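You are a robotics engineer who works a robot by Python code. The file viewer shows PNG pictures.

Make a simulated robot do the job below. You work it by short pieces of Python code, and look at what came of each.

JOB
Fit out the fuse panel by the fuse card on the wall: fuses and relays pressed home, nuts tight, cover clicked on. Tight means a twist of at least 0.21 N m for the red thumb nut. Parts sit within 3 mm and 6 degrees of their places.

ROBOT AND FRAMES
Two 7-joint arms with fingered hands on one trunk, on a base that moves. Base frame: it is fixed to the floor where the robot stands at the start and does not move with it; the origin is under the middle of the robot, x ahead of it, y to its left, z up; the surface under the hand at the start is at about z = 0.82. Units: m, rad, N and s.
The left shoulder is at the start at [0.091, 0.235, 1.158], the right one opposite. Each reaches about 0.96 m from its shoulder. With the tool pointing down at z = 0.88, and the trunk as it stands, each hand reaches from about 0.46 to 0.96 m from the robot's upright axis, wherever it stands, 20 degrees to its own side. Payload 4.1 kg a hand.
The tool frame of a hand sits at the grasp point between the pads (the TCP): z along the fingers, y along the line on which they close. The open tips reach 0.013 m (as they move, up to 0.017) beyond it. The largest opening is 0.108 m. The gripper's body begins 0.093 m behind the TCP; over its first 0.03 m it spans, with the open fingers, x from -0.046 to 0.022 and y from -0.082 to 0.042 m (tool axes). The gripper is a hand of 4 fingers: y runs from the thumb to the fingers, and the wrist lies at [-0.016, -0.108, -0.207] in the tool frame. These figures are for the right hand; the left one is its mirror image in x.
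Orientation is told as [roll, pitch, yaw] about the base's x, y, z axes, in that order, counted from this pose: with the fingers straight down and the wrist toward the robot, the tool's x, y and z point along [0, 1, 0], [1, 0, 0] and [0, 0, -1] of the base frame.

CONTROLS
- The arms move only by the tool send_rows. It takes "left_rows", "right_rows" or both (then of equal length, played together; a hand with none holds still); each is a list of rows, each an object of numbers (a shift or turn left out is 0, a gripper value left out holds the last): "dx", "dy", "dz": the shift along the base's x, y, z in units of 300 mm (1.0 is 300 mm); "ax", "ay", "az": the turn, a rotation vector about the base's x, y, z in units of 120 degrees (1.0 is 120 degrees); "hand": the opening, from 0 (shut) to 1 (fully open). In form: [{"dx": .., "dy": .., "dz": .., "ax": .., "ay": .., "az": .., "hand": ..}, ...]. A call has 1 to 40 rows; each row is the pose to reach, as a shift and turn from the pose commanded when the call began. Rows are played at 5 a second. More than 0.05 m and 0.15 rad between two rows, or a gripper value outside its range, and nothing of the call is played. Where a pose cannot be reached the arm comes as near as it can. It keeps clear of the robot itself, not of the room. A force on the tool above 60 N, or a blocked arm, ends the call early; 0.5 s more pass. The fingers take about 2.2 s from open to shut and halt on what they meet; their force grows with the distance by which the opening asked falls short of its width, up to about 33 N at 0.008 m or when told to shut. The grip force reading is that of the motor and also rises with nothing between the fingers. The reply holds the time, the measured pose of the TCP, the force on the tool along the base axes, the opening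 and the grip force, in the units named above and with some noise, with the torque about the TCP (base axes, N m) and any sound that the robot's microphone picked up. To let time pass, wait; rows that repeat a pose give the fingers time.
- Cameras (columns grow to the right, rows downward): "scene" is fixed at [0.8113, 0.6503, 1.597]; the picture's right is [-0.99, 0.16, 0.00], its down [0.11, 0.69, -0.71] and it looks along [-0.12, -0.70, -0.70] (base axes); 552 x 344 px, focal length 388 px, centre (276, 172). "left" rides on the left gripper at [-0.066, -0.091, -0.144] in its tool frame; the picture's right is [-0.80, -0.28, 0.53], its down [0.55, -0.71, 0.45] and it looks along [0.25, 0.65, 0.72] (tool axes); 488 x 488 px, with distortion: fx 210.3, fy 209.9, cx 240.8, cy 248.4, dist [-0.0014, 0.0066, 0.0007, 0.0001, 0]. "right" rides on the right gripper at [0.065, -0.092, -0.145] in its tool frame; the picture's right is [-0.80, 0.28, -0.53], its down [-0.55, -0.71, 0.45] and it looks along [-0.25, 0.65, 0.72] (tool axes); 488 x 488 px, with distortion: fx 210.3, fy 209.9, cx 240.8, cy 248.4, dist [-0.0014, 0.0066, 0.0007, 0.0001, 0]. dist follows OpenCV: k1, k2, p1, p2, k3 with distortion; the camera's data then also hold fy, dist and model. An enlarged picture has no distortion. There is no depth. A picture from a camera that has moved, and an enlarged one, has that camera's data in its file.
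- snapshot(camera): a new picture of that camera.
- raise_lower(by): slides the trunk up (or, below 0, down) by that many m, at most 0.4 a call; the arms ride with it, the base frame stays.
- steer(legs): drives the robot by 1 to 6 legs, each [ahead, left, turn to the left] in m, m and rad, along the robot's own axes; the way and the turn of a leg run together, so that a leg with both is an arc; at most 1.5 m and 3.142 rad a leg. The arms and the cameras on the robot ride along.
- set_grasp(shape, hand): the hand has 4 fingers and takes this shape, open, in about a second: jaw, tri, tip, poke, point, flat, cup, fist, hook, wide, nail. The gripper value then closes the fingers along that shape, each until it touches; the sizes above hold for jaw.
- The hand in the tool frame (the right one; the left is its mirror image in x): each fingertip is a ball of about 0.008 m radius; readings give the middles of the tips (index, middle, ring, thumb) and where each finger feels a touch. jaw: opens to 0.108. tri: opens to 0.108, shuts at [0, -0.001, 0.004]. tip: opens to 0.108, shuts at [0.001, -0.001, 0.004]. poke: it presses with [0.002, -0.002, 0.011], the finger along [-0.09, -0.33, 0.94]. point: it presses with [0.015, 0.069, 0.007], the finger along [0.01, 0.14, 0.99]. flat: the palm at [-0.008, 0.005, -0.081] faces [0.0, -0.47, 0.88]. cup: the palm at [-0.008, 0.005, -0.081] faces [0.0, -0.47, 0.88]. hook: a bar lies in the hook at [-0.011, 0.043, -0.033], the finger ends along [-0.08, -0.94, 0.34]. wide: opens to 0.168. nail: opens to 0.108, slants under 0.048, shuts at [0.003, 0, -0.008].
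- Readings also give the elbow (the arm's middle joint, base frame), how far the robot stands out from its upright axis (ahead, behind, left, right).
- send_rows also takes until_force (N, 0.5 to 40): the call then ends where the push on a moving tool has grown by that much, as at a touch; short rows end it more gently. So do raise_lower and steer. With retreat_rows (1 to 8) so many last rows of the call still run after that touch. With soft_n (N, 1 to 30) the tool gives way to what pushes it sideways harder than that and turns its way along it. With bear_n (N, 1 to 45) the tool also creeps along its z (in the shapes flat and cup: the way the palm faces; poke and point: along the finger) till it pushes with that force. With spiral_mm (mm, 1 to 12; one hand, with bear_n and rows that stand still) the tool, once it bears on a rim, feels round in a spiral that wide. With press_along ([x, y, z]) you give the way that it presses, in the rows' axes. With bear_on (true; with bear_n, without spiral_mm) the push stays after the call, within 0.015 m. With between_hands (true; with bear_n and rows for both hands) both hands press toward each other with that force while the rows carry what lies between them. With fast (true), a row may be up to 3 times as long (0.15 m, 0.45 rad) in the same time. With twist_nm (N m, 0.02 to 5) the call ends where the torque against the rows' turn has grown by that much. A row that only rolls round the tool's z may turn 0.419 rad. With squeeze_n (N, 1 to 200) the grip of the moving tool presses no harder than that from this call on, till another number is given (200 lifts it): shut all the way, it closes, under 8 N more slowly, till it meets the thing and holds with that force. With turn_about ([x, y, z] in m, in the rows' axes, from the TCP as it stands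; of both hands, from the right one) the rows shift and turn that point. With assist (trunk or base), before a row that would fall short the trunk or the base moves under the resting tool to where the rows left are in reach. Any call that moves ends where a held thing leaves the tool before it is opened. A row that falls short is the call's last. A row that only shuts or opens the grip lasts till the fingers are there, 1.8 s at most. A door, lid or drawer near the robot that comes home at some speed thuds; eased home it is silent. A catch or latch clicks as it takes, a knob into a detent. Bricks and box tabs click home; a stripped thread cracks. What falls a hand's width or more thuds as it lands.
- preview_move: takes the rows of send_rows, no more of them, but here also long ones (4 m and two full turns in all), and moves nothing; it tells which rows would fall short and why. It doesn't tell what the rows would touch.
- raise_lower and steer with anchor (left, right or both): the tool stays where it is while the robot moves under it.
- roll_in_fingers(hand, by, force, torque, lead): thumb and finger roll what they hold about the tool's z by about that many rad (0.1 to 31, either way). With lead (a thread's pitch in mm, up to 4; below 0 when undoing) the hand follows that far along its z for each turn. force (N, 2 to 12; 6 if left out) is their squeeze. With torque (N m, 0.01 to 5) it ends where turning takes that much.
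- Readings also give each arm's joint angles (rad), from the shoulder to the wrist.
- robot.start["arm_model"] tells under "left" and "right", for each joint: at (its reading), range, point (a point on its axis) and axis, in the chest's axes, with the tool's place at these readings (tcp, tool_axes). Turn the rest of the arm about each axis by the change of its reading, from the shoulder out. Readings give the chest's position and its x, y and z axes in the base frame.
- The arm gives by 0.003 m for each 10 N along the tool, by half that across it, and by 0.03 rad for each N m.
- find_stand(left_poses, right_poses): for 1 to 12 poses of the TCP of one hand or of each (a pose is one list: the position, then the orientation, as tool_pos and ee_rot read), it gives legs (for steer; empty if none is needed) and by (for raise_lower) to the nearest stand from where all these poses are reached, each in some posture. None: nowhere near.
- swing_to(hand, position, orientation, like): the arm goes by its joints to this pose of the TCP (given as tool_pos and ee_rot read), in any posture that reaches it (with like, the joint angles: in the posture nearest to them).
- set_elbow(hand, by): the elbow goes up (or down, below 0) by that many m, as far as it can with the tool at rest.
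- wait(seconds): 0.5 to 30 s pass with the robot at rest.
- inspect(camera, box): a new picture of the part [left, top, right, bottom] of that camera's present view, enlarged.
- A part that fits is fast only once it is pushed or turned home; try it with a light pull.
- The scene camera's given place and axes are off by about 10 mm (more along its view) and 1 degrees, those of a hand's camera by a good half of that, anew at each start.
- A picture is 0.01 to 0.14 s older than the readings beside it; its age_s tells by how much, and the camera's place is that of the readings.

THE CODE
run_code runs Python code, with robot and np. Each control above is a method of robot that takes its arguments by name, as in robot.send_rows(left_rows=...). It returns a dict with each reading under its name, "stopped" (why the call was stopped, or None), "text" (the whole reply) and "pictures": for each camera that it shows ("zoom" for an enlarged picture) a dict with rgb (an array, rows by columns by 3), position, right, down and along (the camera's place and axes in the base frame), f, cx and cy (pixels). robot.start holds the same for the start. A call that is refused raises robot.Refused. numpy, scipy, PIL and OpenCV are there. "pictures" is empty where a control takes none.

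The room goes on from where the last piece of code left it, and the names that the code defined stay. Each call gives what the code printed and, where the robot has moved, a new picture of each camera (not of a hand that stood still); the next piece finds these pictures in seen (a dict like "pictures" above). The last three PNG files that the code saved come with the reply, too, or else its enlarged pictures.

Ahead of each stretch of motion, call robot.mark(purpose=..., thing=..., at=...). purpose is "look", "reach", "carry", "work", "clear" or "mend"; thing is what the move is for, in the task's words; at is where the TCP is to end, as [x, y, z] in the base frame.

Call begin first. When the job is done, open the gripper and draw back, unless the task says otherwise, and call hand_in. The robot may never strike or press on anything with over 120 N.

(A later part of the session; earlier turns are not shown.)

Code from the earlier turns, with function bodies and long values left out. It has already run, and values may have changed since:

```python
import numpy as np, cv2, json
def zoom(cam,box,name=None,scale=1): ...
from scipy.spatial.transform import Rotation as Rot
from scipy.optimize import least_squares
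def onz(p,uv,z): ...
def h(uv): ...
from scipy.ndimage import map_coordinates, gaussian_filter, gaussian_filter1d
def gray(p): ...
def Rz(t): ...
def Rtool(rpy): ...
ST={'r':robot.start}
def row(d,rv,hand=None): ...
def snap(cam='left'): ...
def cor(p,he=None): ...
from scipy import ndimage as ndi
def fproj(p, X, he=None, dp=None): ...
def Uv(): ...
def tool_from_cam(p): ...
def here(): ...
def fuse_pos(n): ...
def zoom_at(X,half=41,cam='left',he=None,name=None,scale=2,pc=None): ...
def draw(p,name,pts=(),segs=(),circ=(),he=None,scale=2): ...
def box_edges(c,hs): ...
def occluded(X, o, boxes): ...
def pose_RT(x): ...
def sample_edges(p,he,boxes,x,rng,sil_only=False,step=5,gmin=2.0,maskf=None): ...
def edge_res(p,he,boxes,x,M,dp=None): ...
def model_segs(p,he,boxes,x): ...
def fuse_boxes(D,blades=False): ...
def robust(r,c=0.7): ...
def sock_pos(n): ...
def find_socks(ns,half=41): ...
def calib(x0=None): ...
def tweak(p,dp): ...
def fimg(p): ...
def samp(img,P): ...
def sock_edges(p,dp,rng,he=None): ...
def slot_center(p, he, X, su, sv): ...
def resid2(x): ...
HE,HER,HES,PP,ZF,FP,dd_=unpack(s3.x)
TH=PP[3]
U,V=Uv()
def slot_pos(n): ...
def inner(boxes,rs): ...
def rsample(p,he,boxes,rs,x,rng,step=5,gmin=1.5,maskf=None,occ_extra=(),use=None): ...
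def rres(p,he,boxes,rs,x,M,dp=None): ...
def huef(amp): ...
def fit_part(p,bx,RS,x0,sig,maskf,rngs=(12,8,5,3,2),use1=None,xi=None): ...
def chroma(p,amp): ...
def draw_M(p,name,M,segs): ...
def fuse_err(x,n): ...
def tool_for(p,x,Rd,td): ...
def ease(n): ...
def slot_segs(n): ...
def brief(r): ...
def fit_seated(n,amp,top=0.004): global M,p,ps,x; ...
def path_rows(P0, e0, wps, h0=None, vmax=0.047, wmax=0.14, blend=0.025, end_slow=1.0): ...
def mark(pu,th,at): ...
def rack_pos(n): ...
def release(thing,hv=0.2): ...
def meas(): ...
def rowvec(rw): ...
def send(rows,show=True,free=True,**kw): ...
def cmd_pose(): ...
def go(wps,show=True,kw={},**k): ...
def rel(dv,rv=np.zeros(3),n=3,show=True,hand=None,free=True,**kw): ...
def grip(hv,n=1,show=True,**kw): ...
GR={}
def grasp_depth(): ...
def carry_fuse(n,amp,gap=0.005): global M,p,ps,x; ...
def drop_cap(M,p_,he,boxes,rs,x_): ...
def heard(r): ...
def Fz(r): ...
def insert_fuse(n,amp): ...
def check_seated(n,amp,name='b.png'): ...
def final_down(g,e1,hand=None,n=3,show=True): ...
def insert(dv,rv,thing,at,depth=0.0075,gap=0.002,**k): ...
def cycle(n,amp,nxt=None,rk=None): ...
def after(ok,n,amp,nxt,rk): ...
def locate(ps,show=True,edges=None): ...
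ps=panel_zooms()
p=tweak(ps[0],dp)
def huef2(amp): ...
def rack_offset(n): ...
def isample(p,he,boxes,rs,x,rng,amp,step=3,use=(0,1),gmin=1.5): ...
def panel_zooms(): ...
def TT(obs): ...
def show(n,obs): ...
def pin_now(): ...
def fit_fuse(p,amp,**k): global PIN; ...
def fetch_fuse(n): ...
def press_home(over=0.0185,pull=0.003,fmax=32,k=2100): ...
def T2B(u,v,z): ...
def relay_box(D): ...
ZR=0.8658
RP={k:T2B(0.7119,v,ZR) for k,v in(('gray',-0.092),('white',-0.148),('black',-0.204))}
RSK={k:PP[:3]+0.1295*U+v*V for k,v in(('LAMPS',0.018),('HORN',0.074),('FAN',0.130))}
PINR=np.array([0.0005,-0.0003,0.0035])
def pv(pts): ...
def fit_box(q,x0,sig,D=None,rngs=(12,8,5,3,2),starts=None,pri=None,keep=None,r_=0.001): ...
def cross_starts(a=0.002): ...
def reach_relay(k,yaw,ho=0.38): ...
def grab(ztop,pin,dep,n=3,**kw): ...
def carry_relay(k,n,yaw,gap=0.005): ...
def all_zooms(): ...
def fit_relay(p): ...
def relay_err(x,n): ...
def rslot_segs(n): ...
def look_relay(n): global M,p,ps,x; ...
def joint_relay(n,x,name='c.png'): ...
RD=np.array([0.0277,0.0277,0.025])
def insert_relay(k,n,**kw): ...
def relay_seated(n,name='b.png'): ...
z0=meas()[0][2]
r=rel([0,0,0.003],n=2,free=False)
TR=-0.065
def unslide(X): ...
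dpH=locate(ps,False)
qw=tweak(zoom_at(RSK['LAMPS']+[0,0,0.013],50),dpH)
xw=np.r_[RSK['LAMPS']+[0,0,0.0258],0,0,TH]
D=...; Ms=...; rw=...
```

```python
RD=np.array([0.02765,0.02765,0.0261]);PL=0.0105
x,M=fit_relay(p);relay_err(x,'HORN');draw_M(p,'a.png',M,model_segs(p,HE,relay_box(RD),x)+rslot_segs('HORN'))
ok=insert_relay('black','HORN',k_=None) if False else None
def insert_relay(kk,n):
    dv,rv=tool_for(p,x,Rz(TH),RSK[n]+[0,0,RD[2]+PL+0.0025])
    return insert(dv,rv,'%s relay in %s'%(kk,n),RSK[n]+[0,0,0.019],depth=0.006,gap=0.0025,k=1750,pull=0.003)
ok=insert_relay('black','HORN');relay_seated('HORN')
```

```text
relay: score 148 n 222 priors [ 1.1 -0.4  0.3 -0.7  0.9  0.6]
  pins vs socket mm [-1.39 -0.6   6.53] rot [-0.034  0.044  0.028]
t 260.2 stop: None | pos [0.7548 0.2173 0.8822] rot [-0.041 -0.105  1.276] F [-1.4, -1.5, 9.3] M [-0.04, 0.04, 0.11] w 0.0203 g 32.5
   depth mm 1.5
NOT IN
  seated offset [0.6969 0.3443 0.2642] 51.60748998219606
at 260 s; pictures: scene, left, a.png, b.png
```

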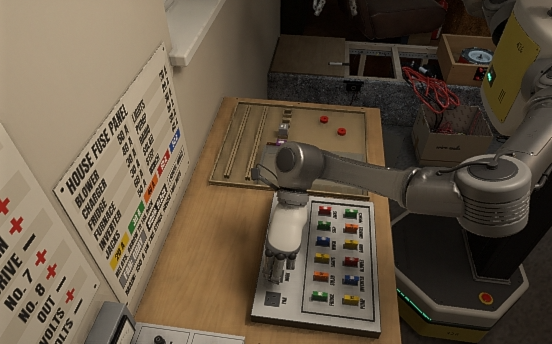

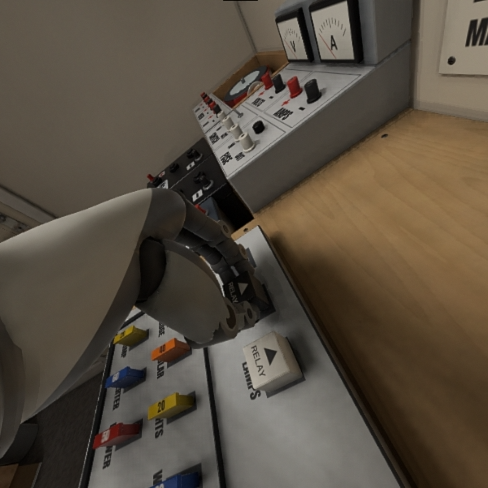

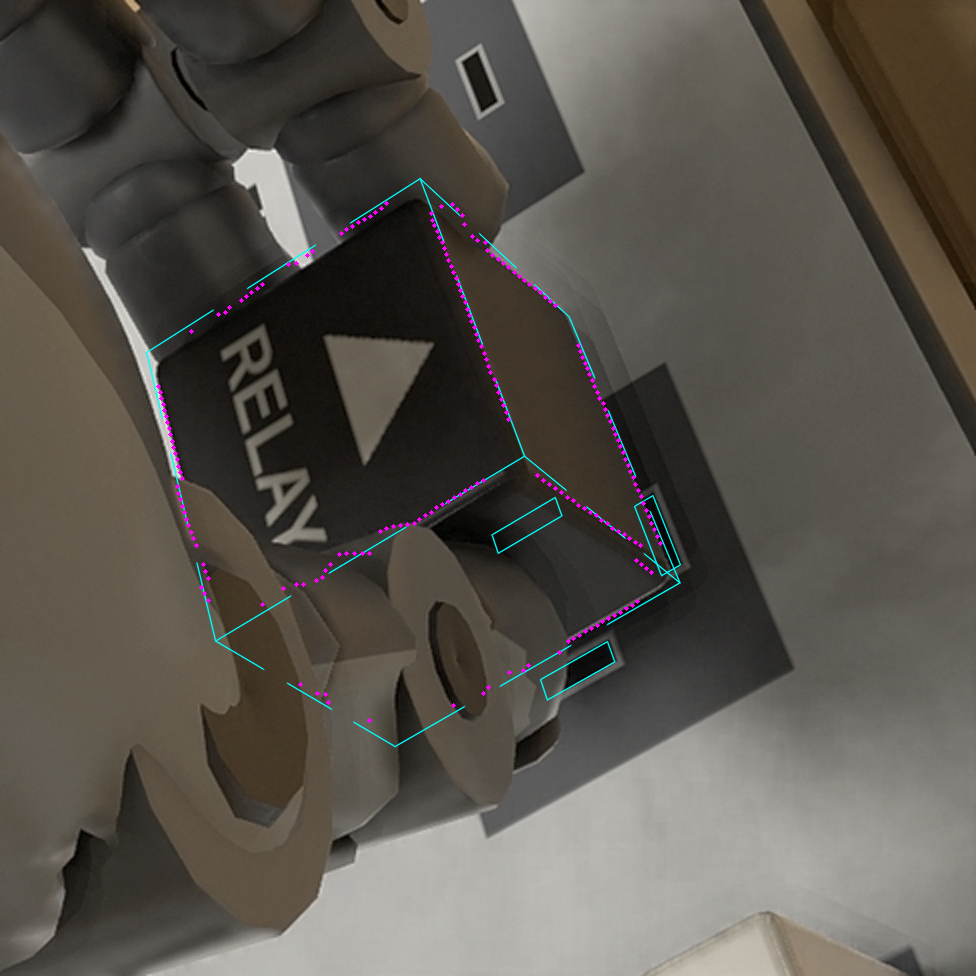

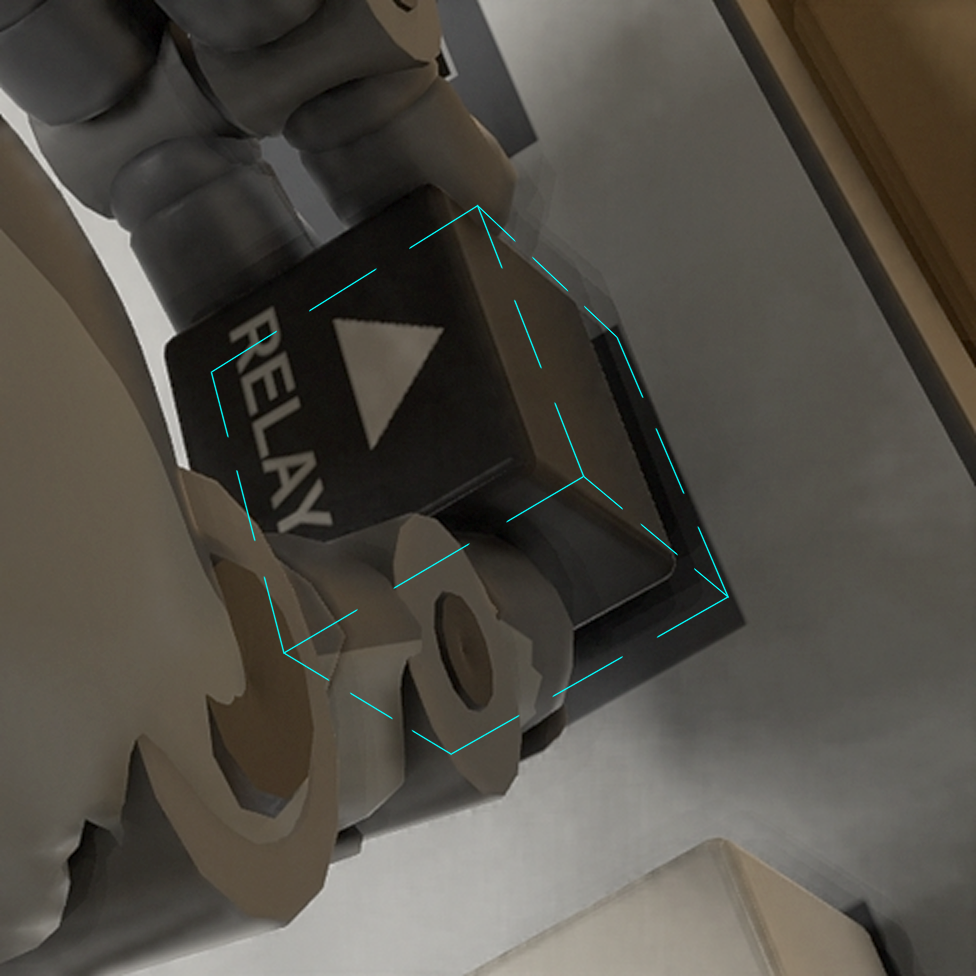

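```python
def refine_poly(img,Q,sign,rng=4):
    Q=np.array(Q,float);c=Q.mean(0);N=len(Q)
    for it in range(2):
        lines=[]
        for i in range(N):
            a,b=Q[i],Q[(i+1)%N];L=np.linalg.norm(b-a);t=(b-a)/L;n=np.array([t[1],-t[0]])
            if n@(a-c)<0:n=-n
            ss=np.linspace(0.18,0.82,30);ds=np.arange(-rng,rng+.01,0.25);P_=a+ss[:,None,None]*(b-a)+ds[None,:,None]*n
            v=map_coordinates(img,[P_[...,1],P_[...,0]],order=1);g=np.clip(sign*gaussian_filter1d(v,3,axis=1,order=1,mode='nearest'),0,None)**3
            co=np.polyfit(ss,(g*ds).sum(1)/(g.sum(1)+1e-9),1);lines.append(np.cross([*(a+n*co[1]),1],[*(b+n*(co[0]+co[1])),1]))
        Q=np.array([(lambda z:z[:2]/z[2])(np.cross(lines[i-1],lines[i])) for i in range(N)]);rng=2.5
    return Q
aw=refine_poly(gray(qw),h([[419,381],[546,418],[479,556]]),1)
ARW=(onz(cor(qw),aw,xw[2]+0.0001)-xw[:3])@Rz(TH);print(ARW*1000)
def find_arrow(q,x_,bright):
    R,t=pose_RT(x_);Q=fproj(q,ARW@R.T+t,HE);g=gaussian_filter(gray(q),1);c=Q.mean(0)
    x0_,y0_=(c-70).astype(int);sub=g[y0_:y0_+140,x0_:x0_+140];ci=sub[55:85,55:85]
    thr=(np.percentile(ci,90 if bright else 10)+np.median(sub[35:105,35:105]))/2 if True else 0
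    m=(sub>thr) if bright else (sub<thr);lab,n=ndi.label(m);best=None
    for i in range(1,n+1):
        yy,xx=np.nonzero(lab==i)
        if not 600<len(xx)<3000:continue
        dd=np.hypot(xx.mean()-70,yy.mean()-70)
        if best is None or dd<best[0]:best=(dd,np.array([xx.mean()+x0_,yy.mean()+y0_]))
    return refine_poly(gray(q),Q-c+best[1],-1 if bright else 1,5)
def fit_relay(p,bright=True,xi=None):
    Pt,Rt=tool_from_cam(p);r=ST['r'];tc=r['left_touch'];ft=r['left_fingertips']
    yc=0.6*((tc[0][1]+tc[1][1])/2+tc[3][1])/2+0.4*(((ft[0][1]+ft[1][1])/2+ft[3][1])/2+0.0004)
    c=Pt+Rt@[PINR[0],yc,PINR[2]];x0=np.r_[c+[0,0,GR['d']],0,0,TH];ty=Rt[:,1];ar=find_arrow(p,x0,bright);bxs=relay_box(RD)
    def pri(y):
        R,t=pose_RT(y);l=c-t;ax=max((R[:,0],R[:,1]),key=lambda a:abs(a@ty));ay=np.cross(R[:,2],ax)
        return np.r_[l@ax/0.0005,l@ay/0.003,(l@R[:,2]+GR['d'])/0.0009,(y[3:]-x0[3:])/0.06]
    def arr(y):
        R,t=pose_RT(y);return (fproj(p,ARW@R.T+t,HE)-ar).ravel()/0.3
    def keep(M_,y):
        R,t=pose_RT(y);E=np.array([(e[0],e[1]) for e in box_edges(*bxs[0])]);ab=E[M_[:,1].astype(int)];X=(ab[:,0]+M_[:,2:3]*(ab[:,1]-ab[:,0]))@R.T+t
        l=(X-Pt)@Rt;lz=(X-t)@R[:,2]
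        thumb=(l[:,1]<-0.009)&(l[:,0]>np.where(lz>-0.003,-0.007,-0.004));far=(l[:,0]>0.01)&(l[:,1]<0.003)
        return M_[~(thumb|far)]
    best=None
    for st in([0,0],[.03,0],[-.03,0],[0,.03],[0,-.03]):
        x=least_squares(lambda y:np.r_[arr(y),pri(y),(y[3:5]-st)/0.005],x0,x_scale=0.001).x
        for rng in(8,5,3,2):
            M=keep(np.vstack([rsample(p,HE,bxs,[0.001],x,rng,step=4,gmin=1.2),isample(p,HE,bxs,[0.001],x,max(rng,3),None,step=4,gmin=1.0)]),x);w=np.where(M[:,7]>0,0.3,1.0)
            x=least_squares(lambda y:np.r_[robust(rres(p,HE,bxs,[0.001],y,M)*w,max(0.6,rng/3))*0.6,arr(y),pri(y)],x,x_scale=0.001,max_nfev=20).x
        sc=np.exp(-0.5*(rres(p,HE,bxs,[0.001],x,M)*w/0.6)**2).sum()-0.5*np.sum(pri(x)**2)-0.5*np.sum(arr(x)**2)
        if best is None or sc>best[0]:best=(sc,x,M)
    sc,x,M=best;print('  relay: score %.0f n %d'%(sc,len(M)),'priors',np.round(pri(x),1),'arrow',np.round(arr(x),1));return x,M
look_relay('HORN')
```

```text
[[ 2.2706  6.0818  0.1   ]
 [10.6901  0.1001  0.1   ]
 [ 2.3602 -6.023   0.1   ]]
  locate: n [22, 0, 0, 0, 24, 108] med res 0.10 dp [ 0.5  -0.08  0.5  -1.83 -0.62  0.6 ]
  relay: score 49 n 144 priors [ 1.9 -0.4 -0.   0.9 -0.2 -0.7] arrow [ 0.8  1.5 -1.5  1.6  1.3 -2.6]
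  pins vs socket mm [ 0.32 -0.26 -1.36] rot [ 0.052 -0.015 -0.04 ]
at 260 s; pictures: a.png, b.png
```

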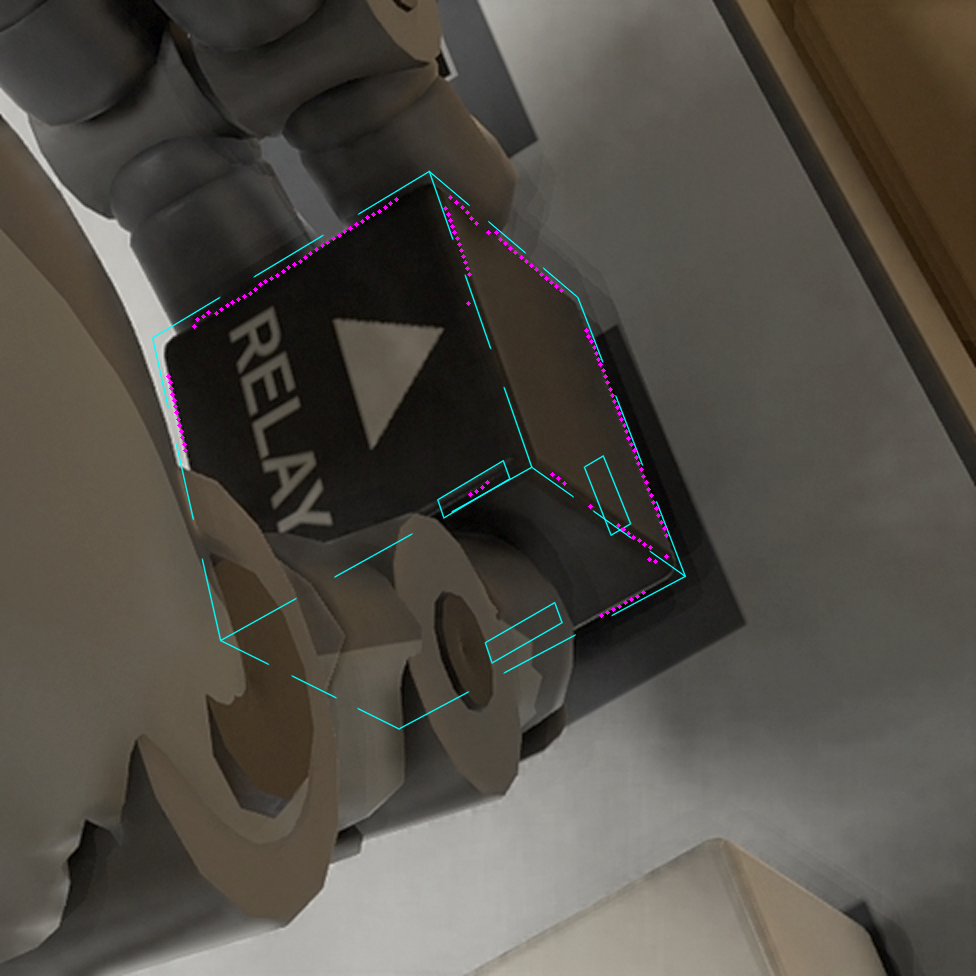

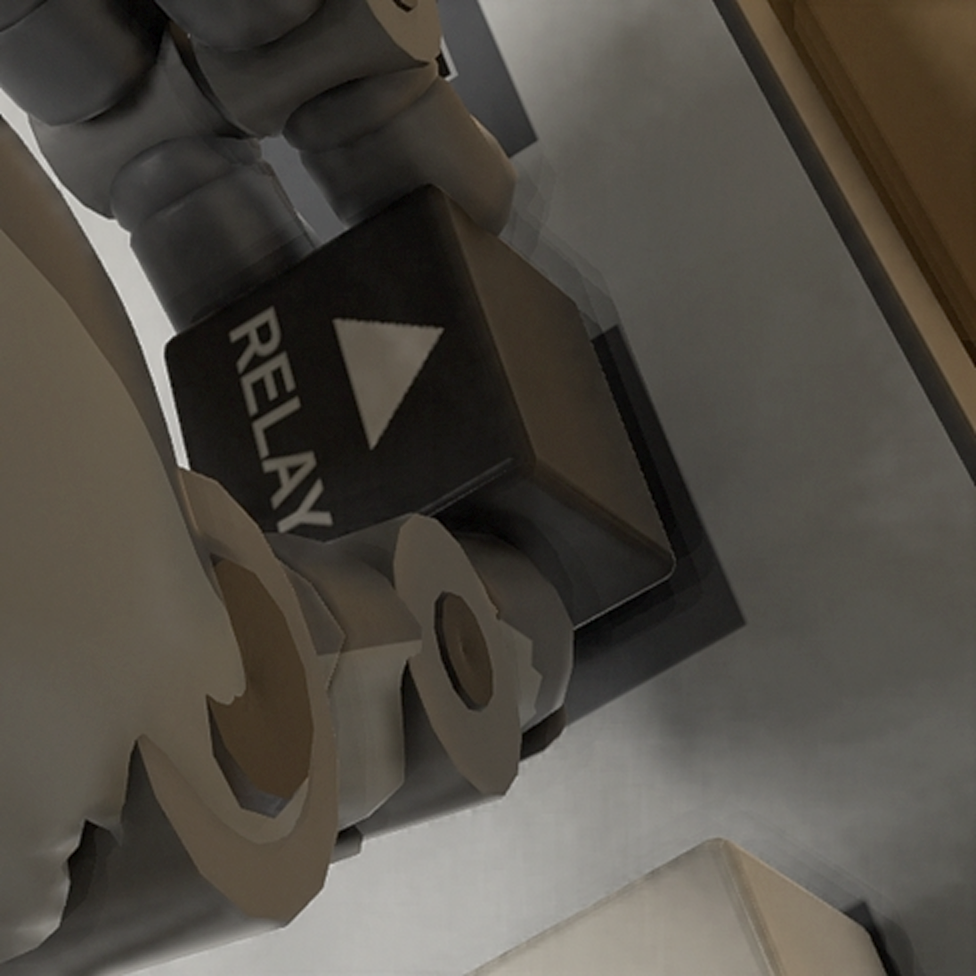

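```python
def fit_relay(p,bright=True,yawg=np.pi/2,so_=0.012):
    Pt,Rt=tool_from_cam(p);r=ST['r'];tc=r['left_touch'];ft=r['left_fingertips']
    yc=0.6*((tc[0][1]+tc[1][1])/2+tc[3][1])/2+0.4*(((ft[0][1]+ft[1][1])/2+ft[3][1])/2+0.0004)
    Rn=Rt@Rtool([0,TR,TH+GR.get('yawp',yawg)]).T@Rz(TH);yaw=np.arctan2(Rn[1,0],Rn[0,0]);rv=Rot.from_matrix(Rz(-yaw)@Rn).as_rotvec()
    c=Pt+Rt@[PINR[0],yc,PINR[2]];x0=np.r_[c+Rn@[0,0,GR['d']],rv[:2],yaw];ty=Rt[:,1];ar=find_arrow(p,x0,bright);bxs=relay_box(RD)
    def pri(y):
        R,t=pose_RT(y);l=c-t;ax=max((R[:,0],R[:,1]),key=lambda a:abs(a@ty));ay=np.cross(R[:,2],ax)
        return np.r_[l@ax/0.0004,l@ay/0.003,(l@R[:,2]+GR['d'])/0.0007,(y[3:6]-x0[3:])/np.array([so_,so_,1.5*so_]),(y[6]-0.001)/0.0004]
    def arr(y):
        R,t=pose_RT(y);return (fproj(p,ARW@R.T+t,HE)-ar).ravel()/0.4
    def keep(M_,y):
        R,t=pose_RT(y);E=np.array([(e[0],e[1]) for e in box_edges(*bxs[0])]);ab=E[M_[:,1].astype(int)];X=(ab[:,0]+M_[:,2:3]*(ab[:,1]-ab[:,0]))@R.T+t
        l=(X-Pt)@Rt;lz=(X-t)@R[:,2]
        thumb=(l[:,1]<-0.009)&(l[:,0]>np.where(lz>-0.003,-0.007,-0.004));far=(l[:,0]>0.01)&(l[:,1]<0.003)
        return M_[~(thumb|far)]
    x=least_squares(lambda y:np.r_[arr(y),pri(y)],np.r_[x0,0.001],x_scale=0.001).x
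    for rng in(8,5,3,2):
        M=keep(np.vstack([rsample(p,HE,bxs,[x[6]],x,rng,step=4,gmin=1.2),isample(p,HE,bxs,[x[6]],x,max(rng,3),None,step=4,gmin=1.0)]),x);w=np.where(M[:,7]>0,0.25,1.0)
        x=least_squares(lambda y:np.r_[robust(rres(p,HE,bxs,[y[6]],y,M)*w,max(0.8,rng/3))*0.5,arr(y),pri(y)],x,x_scale=0.001,max_nfev=20).x
    print('  relay: n %d med %.2f'%(len(M),np.median(np.abs(rres(p,HE,bxs,[x[6]],x,M)*w))),'priors',np.round(pri(x),1),'arrow',np.round(arr(x),1),'r',x[6]);return x[:6],M
for so_ in(0.003,0.05,0.012):
    x,M=fit_relay(p,so_=so_);relay_err(x,'HORN')
draw_M(p,'a.png',M,model_segs(p,HE,relay_box(RD),x))
```

```text
relay: n 137 med 0.63 priors [ 2.4 -0.4  0.4  0.6  2.2 -1.2  1.1] arrow [ 0.6  2.9 -3.3 -0.1  0.9 -2.3] r 0.0014262430695063883
  pins vs socket mm [ 0.98 -0.64 -1.69] rot [ 0.039 -0.037 -0.031]
  relay: n 138 med 0.23 priors [ 2.4 -0.4  0.2  0.2  0.5 -0.2  1.2] arrow [ 0.9  1.8 -1.6  1.   0.9 -2. ] r 0.0014941398873572584
  pins vs socket mm [ 0.49 -0.44 -1.5 ] rot [ 0.046 -0.021 -0.038]
  relay: n 138 med 0.23 priors [ 2.4 -0.4  0.2  0.6  1.8 -0.6  1.2] arrow [ 0.8  2.  -1.9  0.9  0.8 -2.1] r 0.001495832565553187
  pins vs socket mm [ 0.52 -0.49 -1.54] rot [ 0.044 -0.022 -0.037]
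at 260 s; pictures: a.png
```

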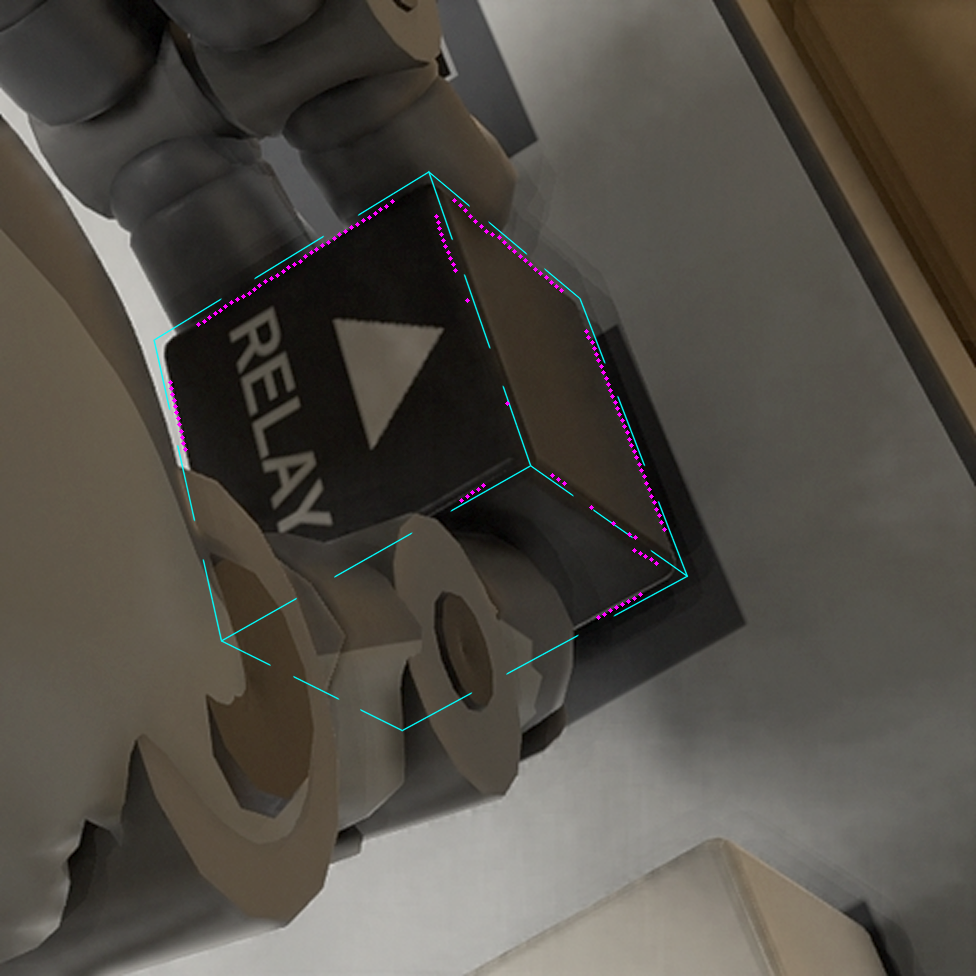

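```python
mark('mend','straighten the black relay in HORN',RSK['HORN']+[0,0,0.026])
R_,t_=pose_RT(x);tip=t_+R_@[0,0,-RD[2]-PL];tgt=tip-0.00035*U+0.0003*V
dv,rv=tool_for(p,x,Rz(TH),tgt+[0,0,RD[2]+PL]);print(dv,rv)
z0=meas()[0][2]
rows=[row(dv*0.5+[0,0,0.003],rv*0.5),row(dv+[0,0,0.0035],rv),row(dv+[0,0,0.001],rv),row(dv+[0,0,-0.0015],rv),row(dv+[0,0,-0.003],rv)]
r=send(rows,free=False);dep=z0-meas()[0][2];print('sank mm',dep*1000)
look_relay('HORN')
```

```text
[ 0.0008  0.0016 -0.    ] [-0.0364  0.0334  0.0367]
t 261.7 stop: None | pos [0.755  0.2195 0.8803] rot [-0.023 -0.057  1.311] F [-1.7, -1.8, 9.6] M [-0.09, 0.03, 0.06] w 0.0194 g 32.6
sank mm 2.8402822771642633
  locate: n [31, 3, 0, 0, 28, 108] med res 0.12 dp [ 1.09  0.26  1.77 -1.3  -0.65  2.29]
  relay: n 136 med 0.19 priors [ 2.6 -0.2  0.2  0.3  1.6 -2.3  1.3] arrow [ 0.5  2.2 -1.9  0.9  1.1 -2.3] r 0.0015167729740876458
  pins vs socket mm [ 0.51 -0.5  -3.96] rot [-0.004 -0.004 -0.028]
at 262 s; pictures: scene, a.png, b.png
```

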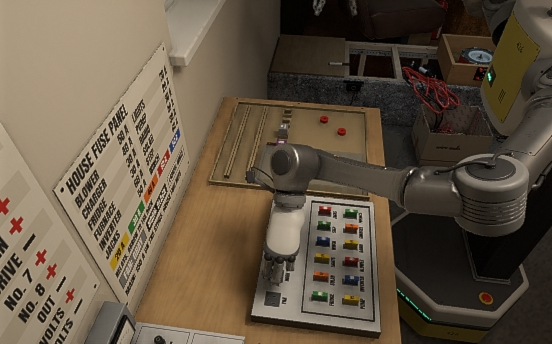

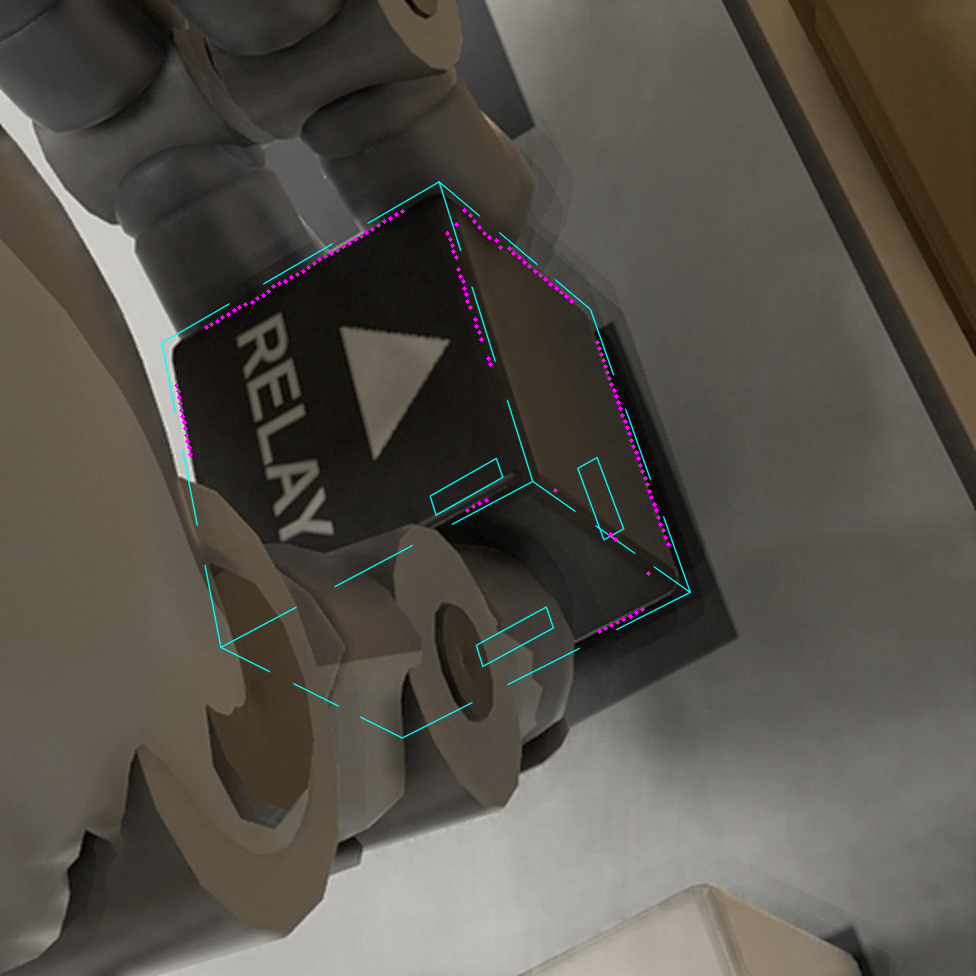

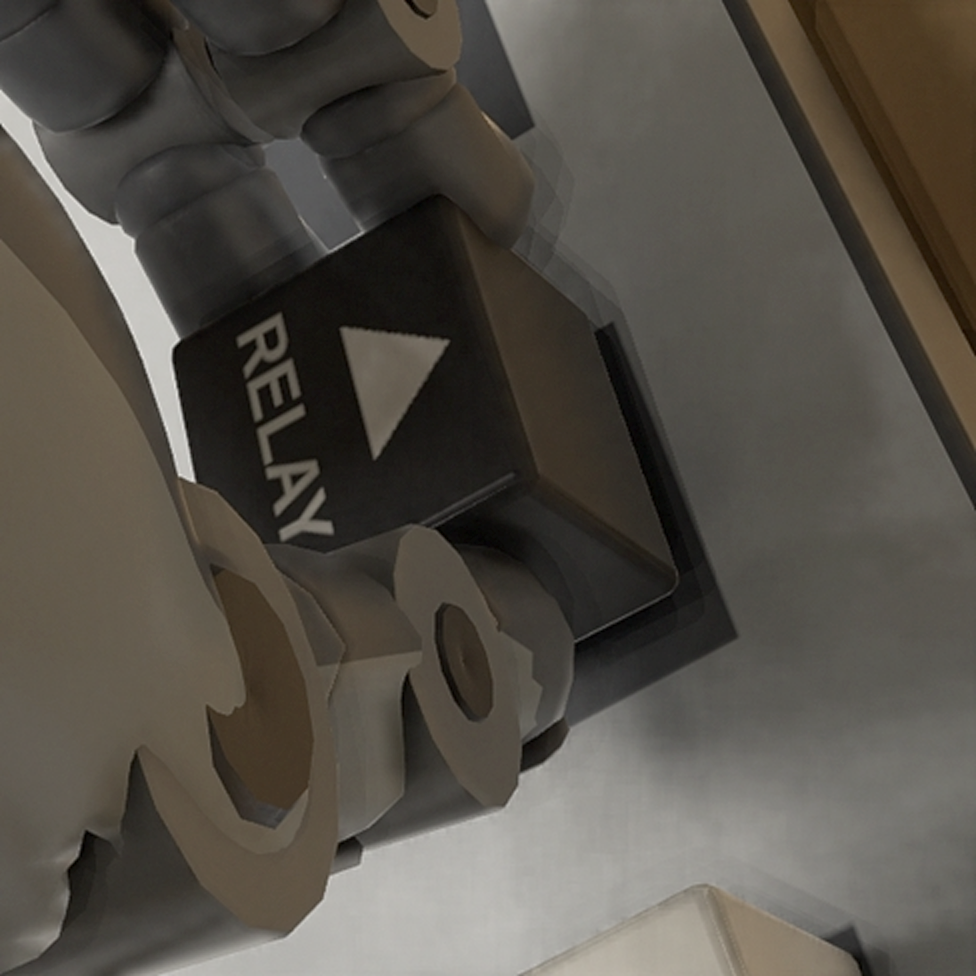

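```python
mark('work','press black relay in HORN home',RSK['HORN']+[0,0,0.02])
ok=press_home(over=0.0165,k=1750,pull=0.003);relay_seated('HORN')
```

```text
t 263.0 stop: None | pos [0.7554 0.2188 0.8727] rot [-0.029 -0.063  1.305] F [-1.5, -1.7, 26.4] M [-0.09, 0.03, -0.16] w 0.0205 g 33.2
   ['heard: snap']
t 264.1 stop: None | pos [0.7559 0.2199 0.8737] rot [-0.019 -0.058  1.304] F [-1.4, -2.3, -3.2] M [-0.02, 0.01, -0.05] w 0.0198 g 32.8
   pull [-1.4, -2.3, -3.2] rose mm 1.1 []
  seated offset [ 0.0487  0.1935 -0.7035] 111.67783237218296
at 264 s; pictures: scene, left, b.png
```

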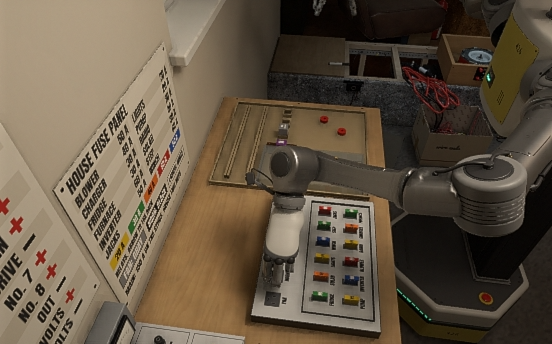

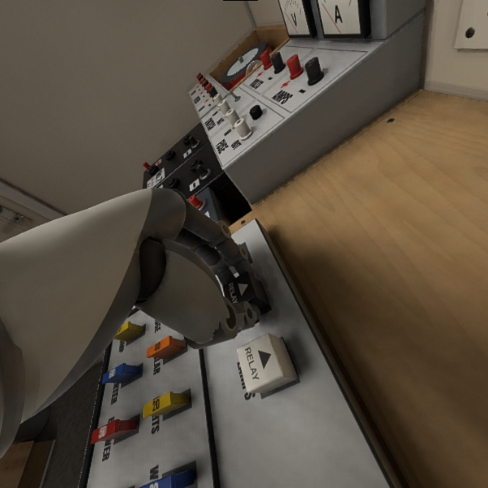

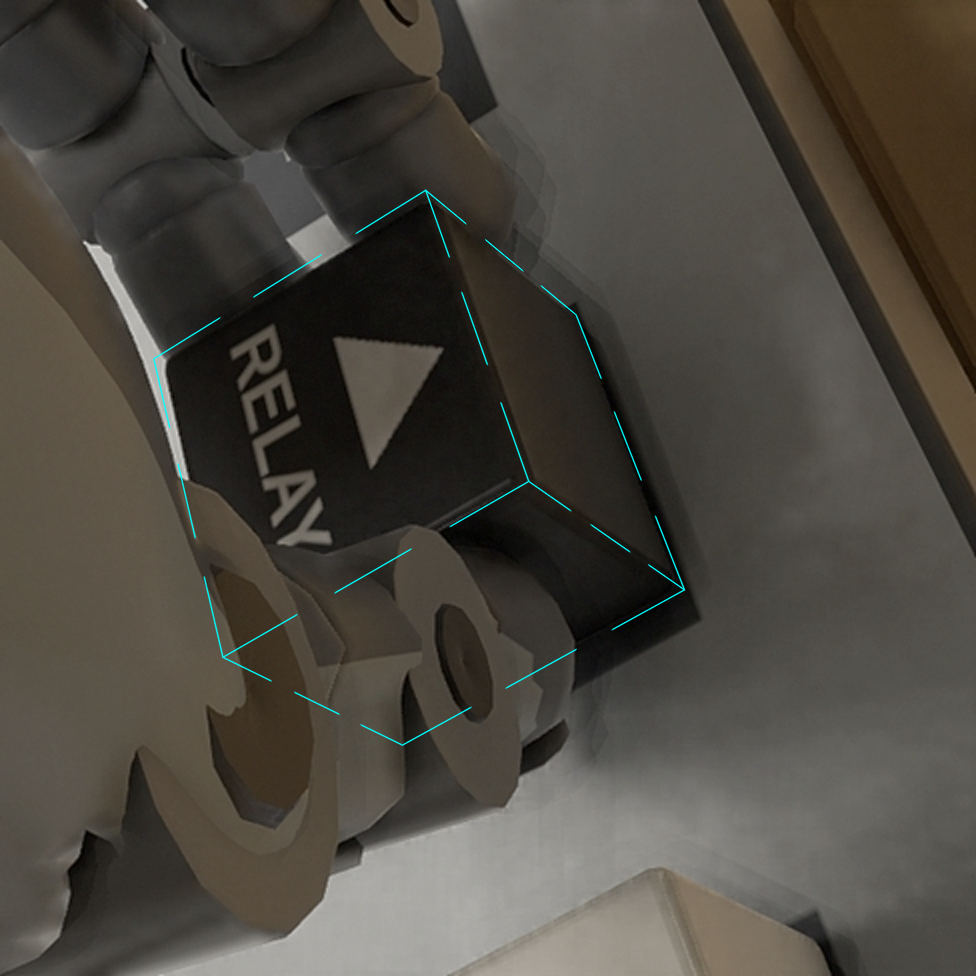

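```python
ps=all_zooms();dp=locate(ps);p=tweak(ps[0],dp);x,M=fit_relay(p,so_=0.02);relay_err(x,'HORN')
Pt,Rt=tool_from_cam(p);c_true=(RSK['HORN']+[0,0,RD[2]-0.009]-Pt)@Rt;print('true centre in tool',c_true*1000,ST['r']['left_touch'],ST['r']['left_fingertips'],GR['d'])
print('bias in tool',(x[:3]-(RSK['HORN']+[0,0,RD[2]]))@Rt*1000)
release('black relay in HORN',0.32);reach_relay('gray',0)
```

```text
locate: n [18, 6, 0, 0, 29, 109] med res 0.09 dp [ 0.66  0.42  0.84 -1.24 -0.01  1.  ]
  relay: n 148 med 0.25 priors [ 3.1 -0.5  1.   0.9  1.  -0.8  1.4] arrow [ 0.7  1.6 -1.9  1.   1.1 -2.1] r 0.0015492496871353767
  pins vs socket mm [ 0.36 -0.25 -9.89] rot [ 0.009 -0.001 -0.017]
true centre in tool [ 2.4851 -0.6847  5.0705] [[-0.0094, 0.0138, 0.0035], [0.01, 0.0141, 0.0029], None, [0.0005, -0.0138, 0.0034]] [[-0.0102, 0.0181, 0.004], [0.0104, 0.0186, 0.004], [0.0273, -0.0052, -0.0709], [0.0011, -0.0189, 0.0026]] 0.008670208636541084
bias in tool [-0.3382 -0.529  -0.6361]
t 270.0 stop: None | pos [ 0.6603 -0.2811  0.8841] rot [-0.003 -0.067 -0.27 ] F [0.8, 0.4, -0.3] M [0.01, 0.03, -0.04] w 0.0402 g 0.0
  rows 17 err mm [-0.77 -0.11 -0.68] rot [-0.003  -0.0022  0.0015]
  seen offset [-0.3387  0.2297 -1.3215] 0.002251766071588168 159.93872305295324
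at 270 s; pictures: scene, left, a.png
```

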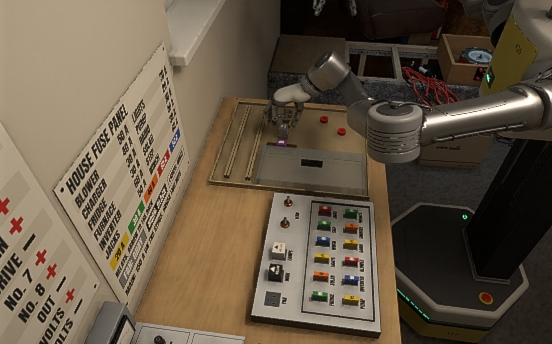

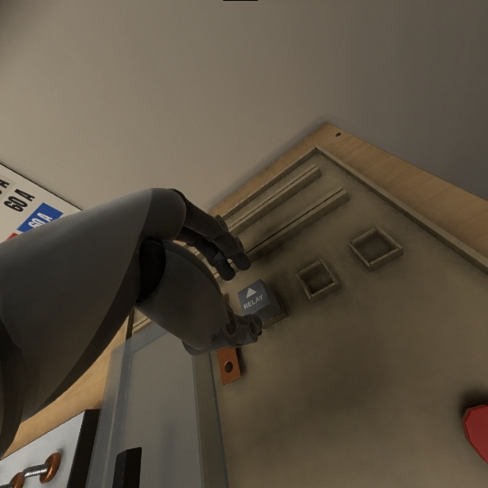

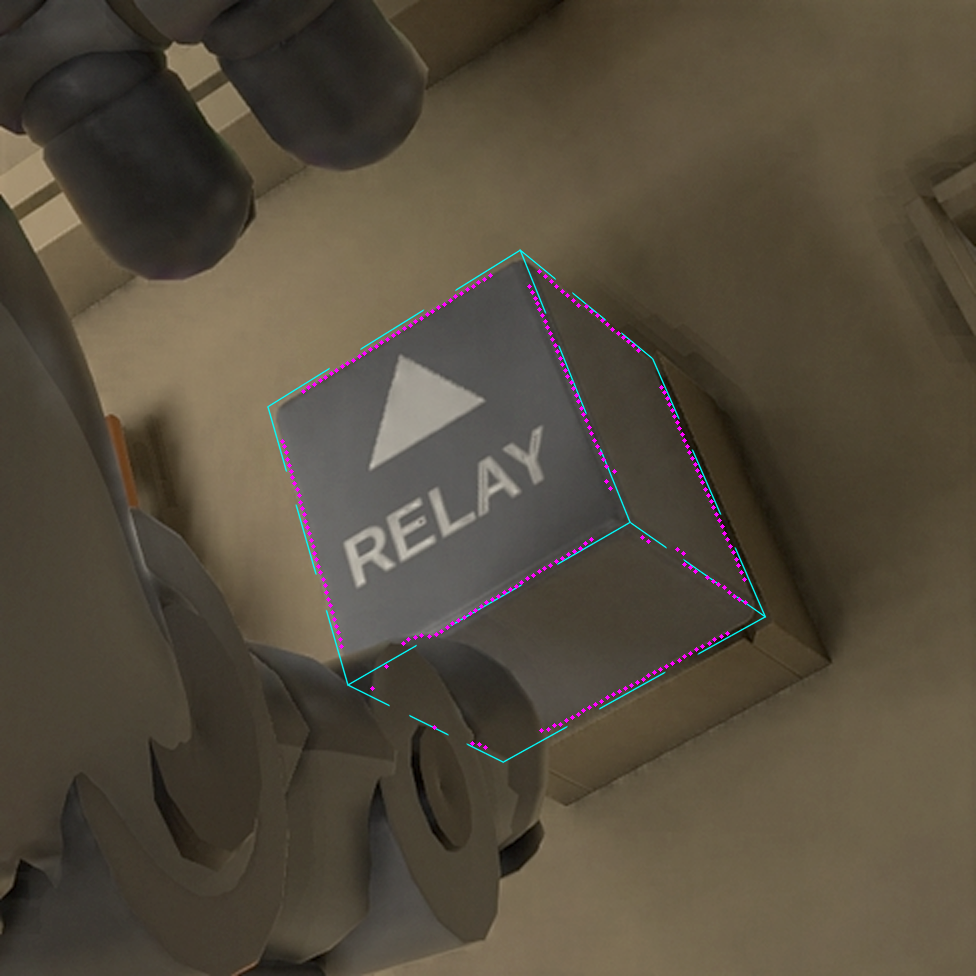

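```python
GR['yawp']=0.0
grab(ZR-0.0012,PINR,0.0078);carry_relay('gray','FAN',0.0)
look_relay('FAN')
```

```text
at grasp err [0.7 1.5 0.1]
t 272.4 stop: None | pos [ 0.6619 -0.2797  0.861 ] rot [ 0.001 -0.066 -0.273] F [0.4, -1.4, 0.1] M [0.01, -0.01, 0.04] w 0.0216 g 33.5
   [[-0.0102, 0.019, 0.0043], [0.0098, 0.0184, 0.0037], [0.0264, -0.0064, -0.0653], [0.0012, -0.0198, 0.0029]] [[-0.0102, 0.014, 0.0038], [0.0105, 0.0139, 0.003], None, [0.0018, -0.0147, 0.0036]] depth 0.007730017631551711
t 277.5 stop: None | pos [0.7687 0.2729 0.8903] rot [-0.001 -0.067 -0.27 ] F [-0.5, 0.7, -0.5] M [-0.02, -0.01, 0.0] w 0.0202 g 32.7
  rows 19 err mm [-0.22 -0.84  0.62] rot [-0.0009 -0.0013  0.0011]
  locate: n [31, 0, 57, 38, 26, 0] med res 0.13 dp [ 0.02  0.28  0.66 -1.19 -2.01  1.62]
  relay: n 163 med 0.37 priors [ 1.3  0.6 -0.3  1.1  0.3 -0.2  0.8] arrow [ 0.6  0.   0.8  1.2 -0.5 -0.2] r 0.0013382821869313373
  pins vs socket mm [ 0.79 -2.23  6.52] rot [ 0.012  0.001 -0.002]
at 277 s; pictures: scene, left, a.png, b.png
```

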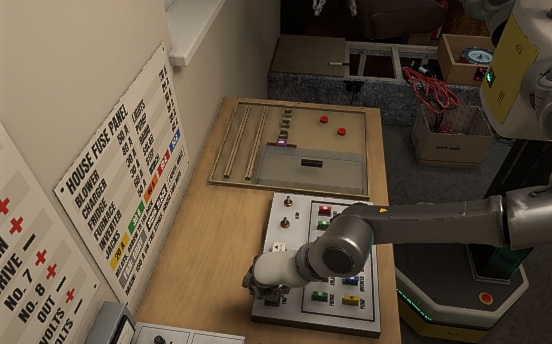

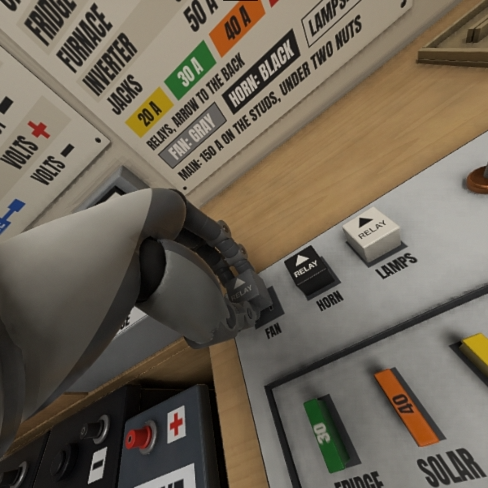

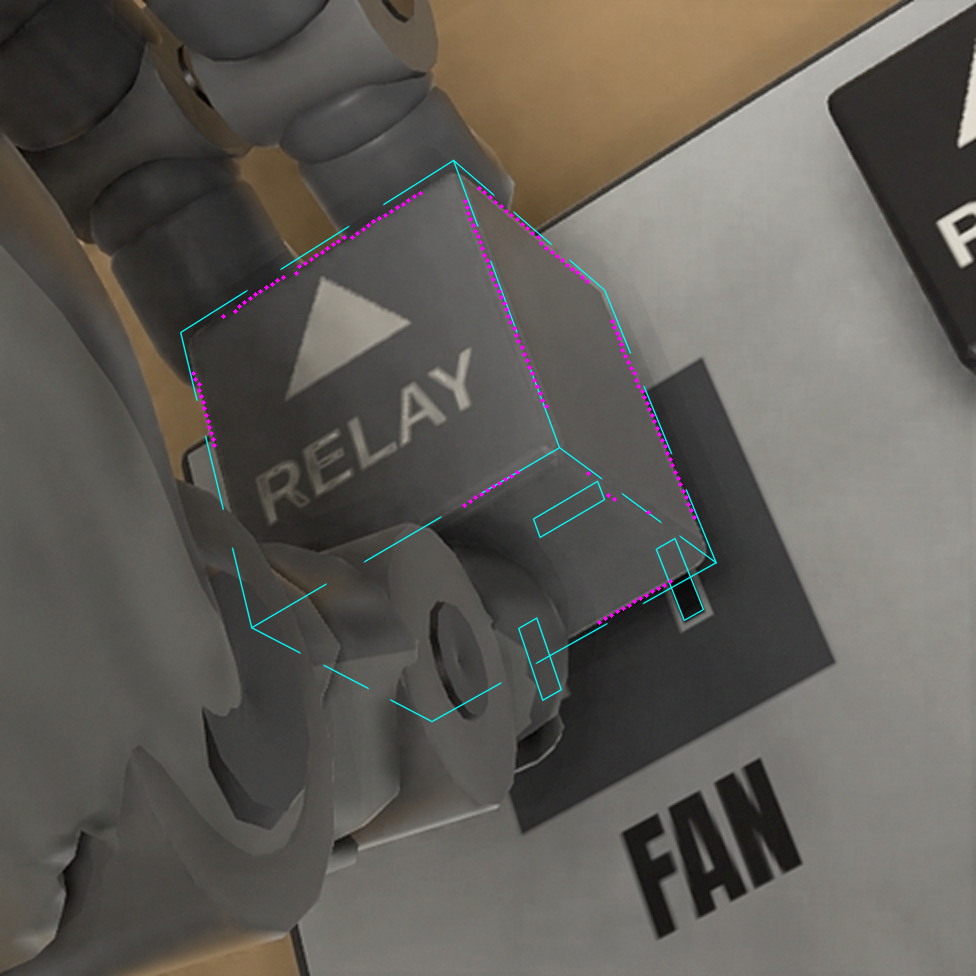

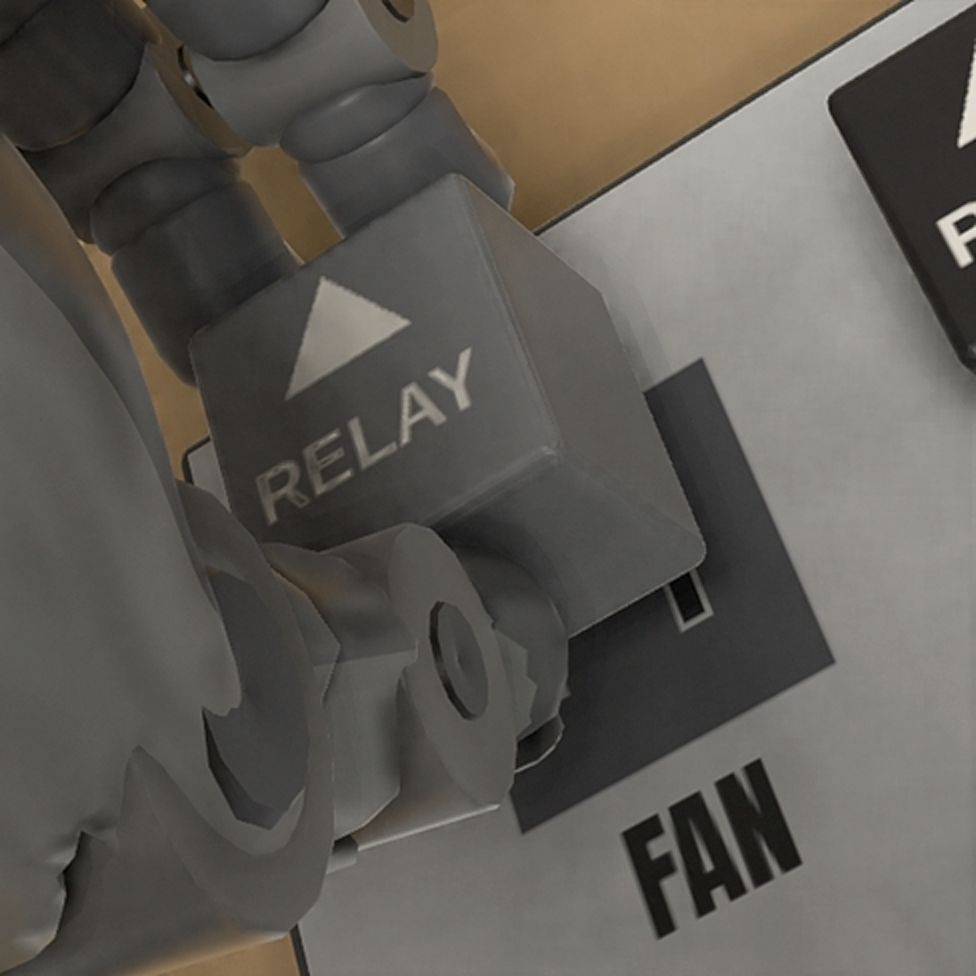

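```python
def insert_relay(kk,n):
    dv,rv=tool_for(p,x,Rz(TH),RSK[n]+[0,0,RD[2]+PL+0.0025])
    return insert(dv,rv,'%s relay in %s'%(kk,n),RSK[n]+[0,0,0.019],depth=0.007,gap=0.0025,k=1750,pull=0.0035)
ok=insert_relay('gray','FAN');relay_seated('FAN')
```

```text
t 279.0 stop: None | pos [0.7692 0.2753 0.8796] rot [-0.01  -0.068 -0.27 ] F [-0.7, 0.4, 4.9] M [-0.01, 0.06, 0.0] w 0.0203 g 32.0
   depth mm 3.8
t 280.3 stop: None | pos [0.7687 0.2746 0.8717] rot [-0.007 -0.076 -0.272] F [-0.6, 5.6, 24.7] M [0.03, 0.06, -0.01] w 0.0214 g 32.9
   ['heard: snap']
t 281.4 stop: None | pos [0.7697 0.2748 0.8729] rot [-0.013 -0.065 -0.273] F [1.6, 0.4, -4.5] M [0.01, -0.02, -0.02] w 0.0206 g 32.7
   pull [1.6, 0.4, -4.5] rose mm 1.7 []
  seated offset [ 0.3687  0.1954 -0.9251] 155.38716806250534
at 281 s; pictures: scene, left, b.png
```

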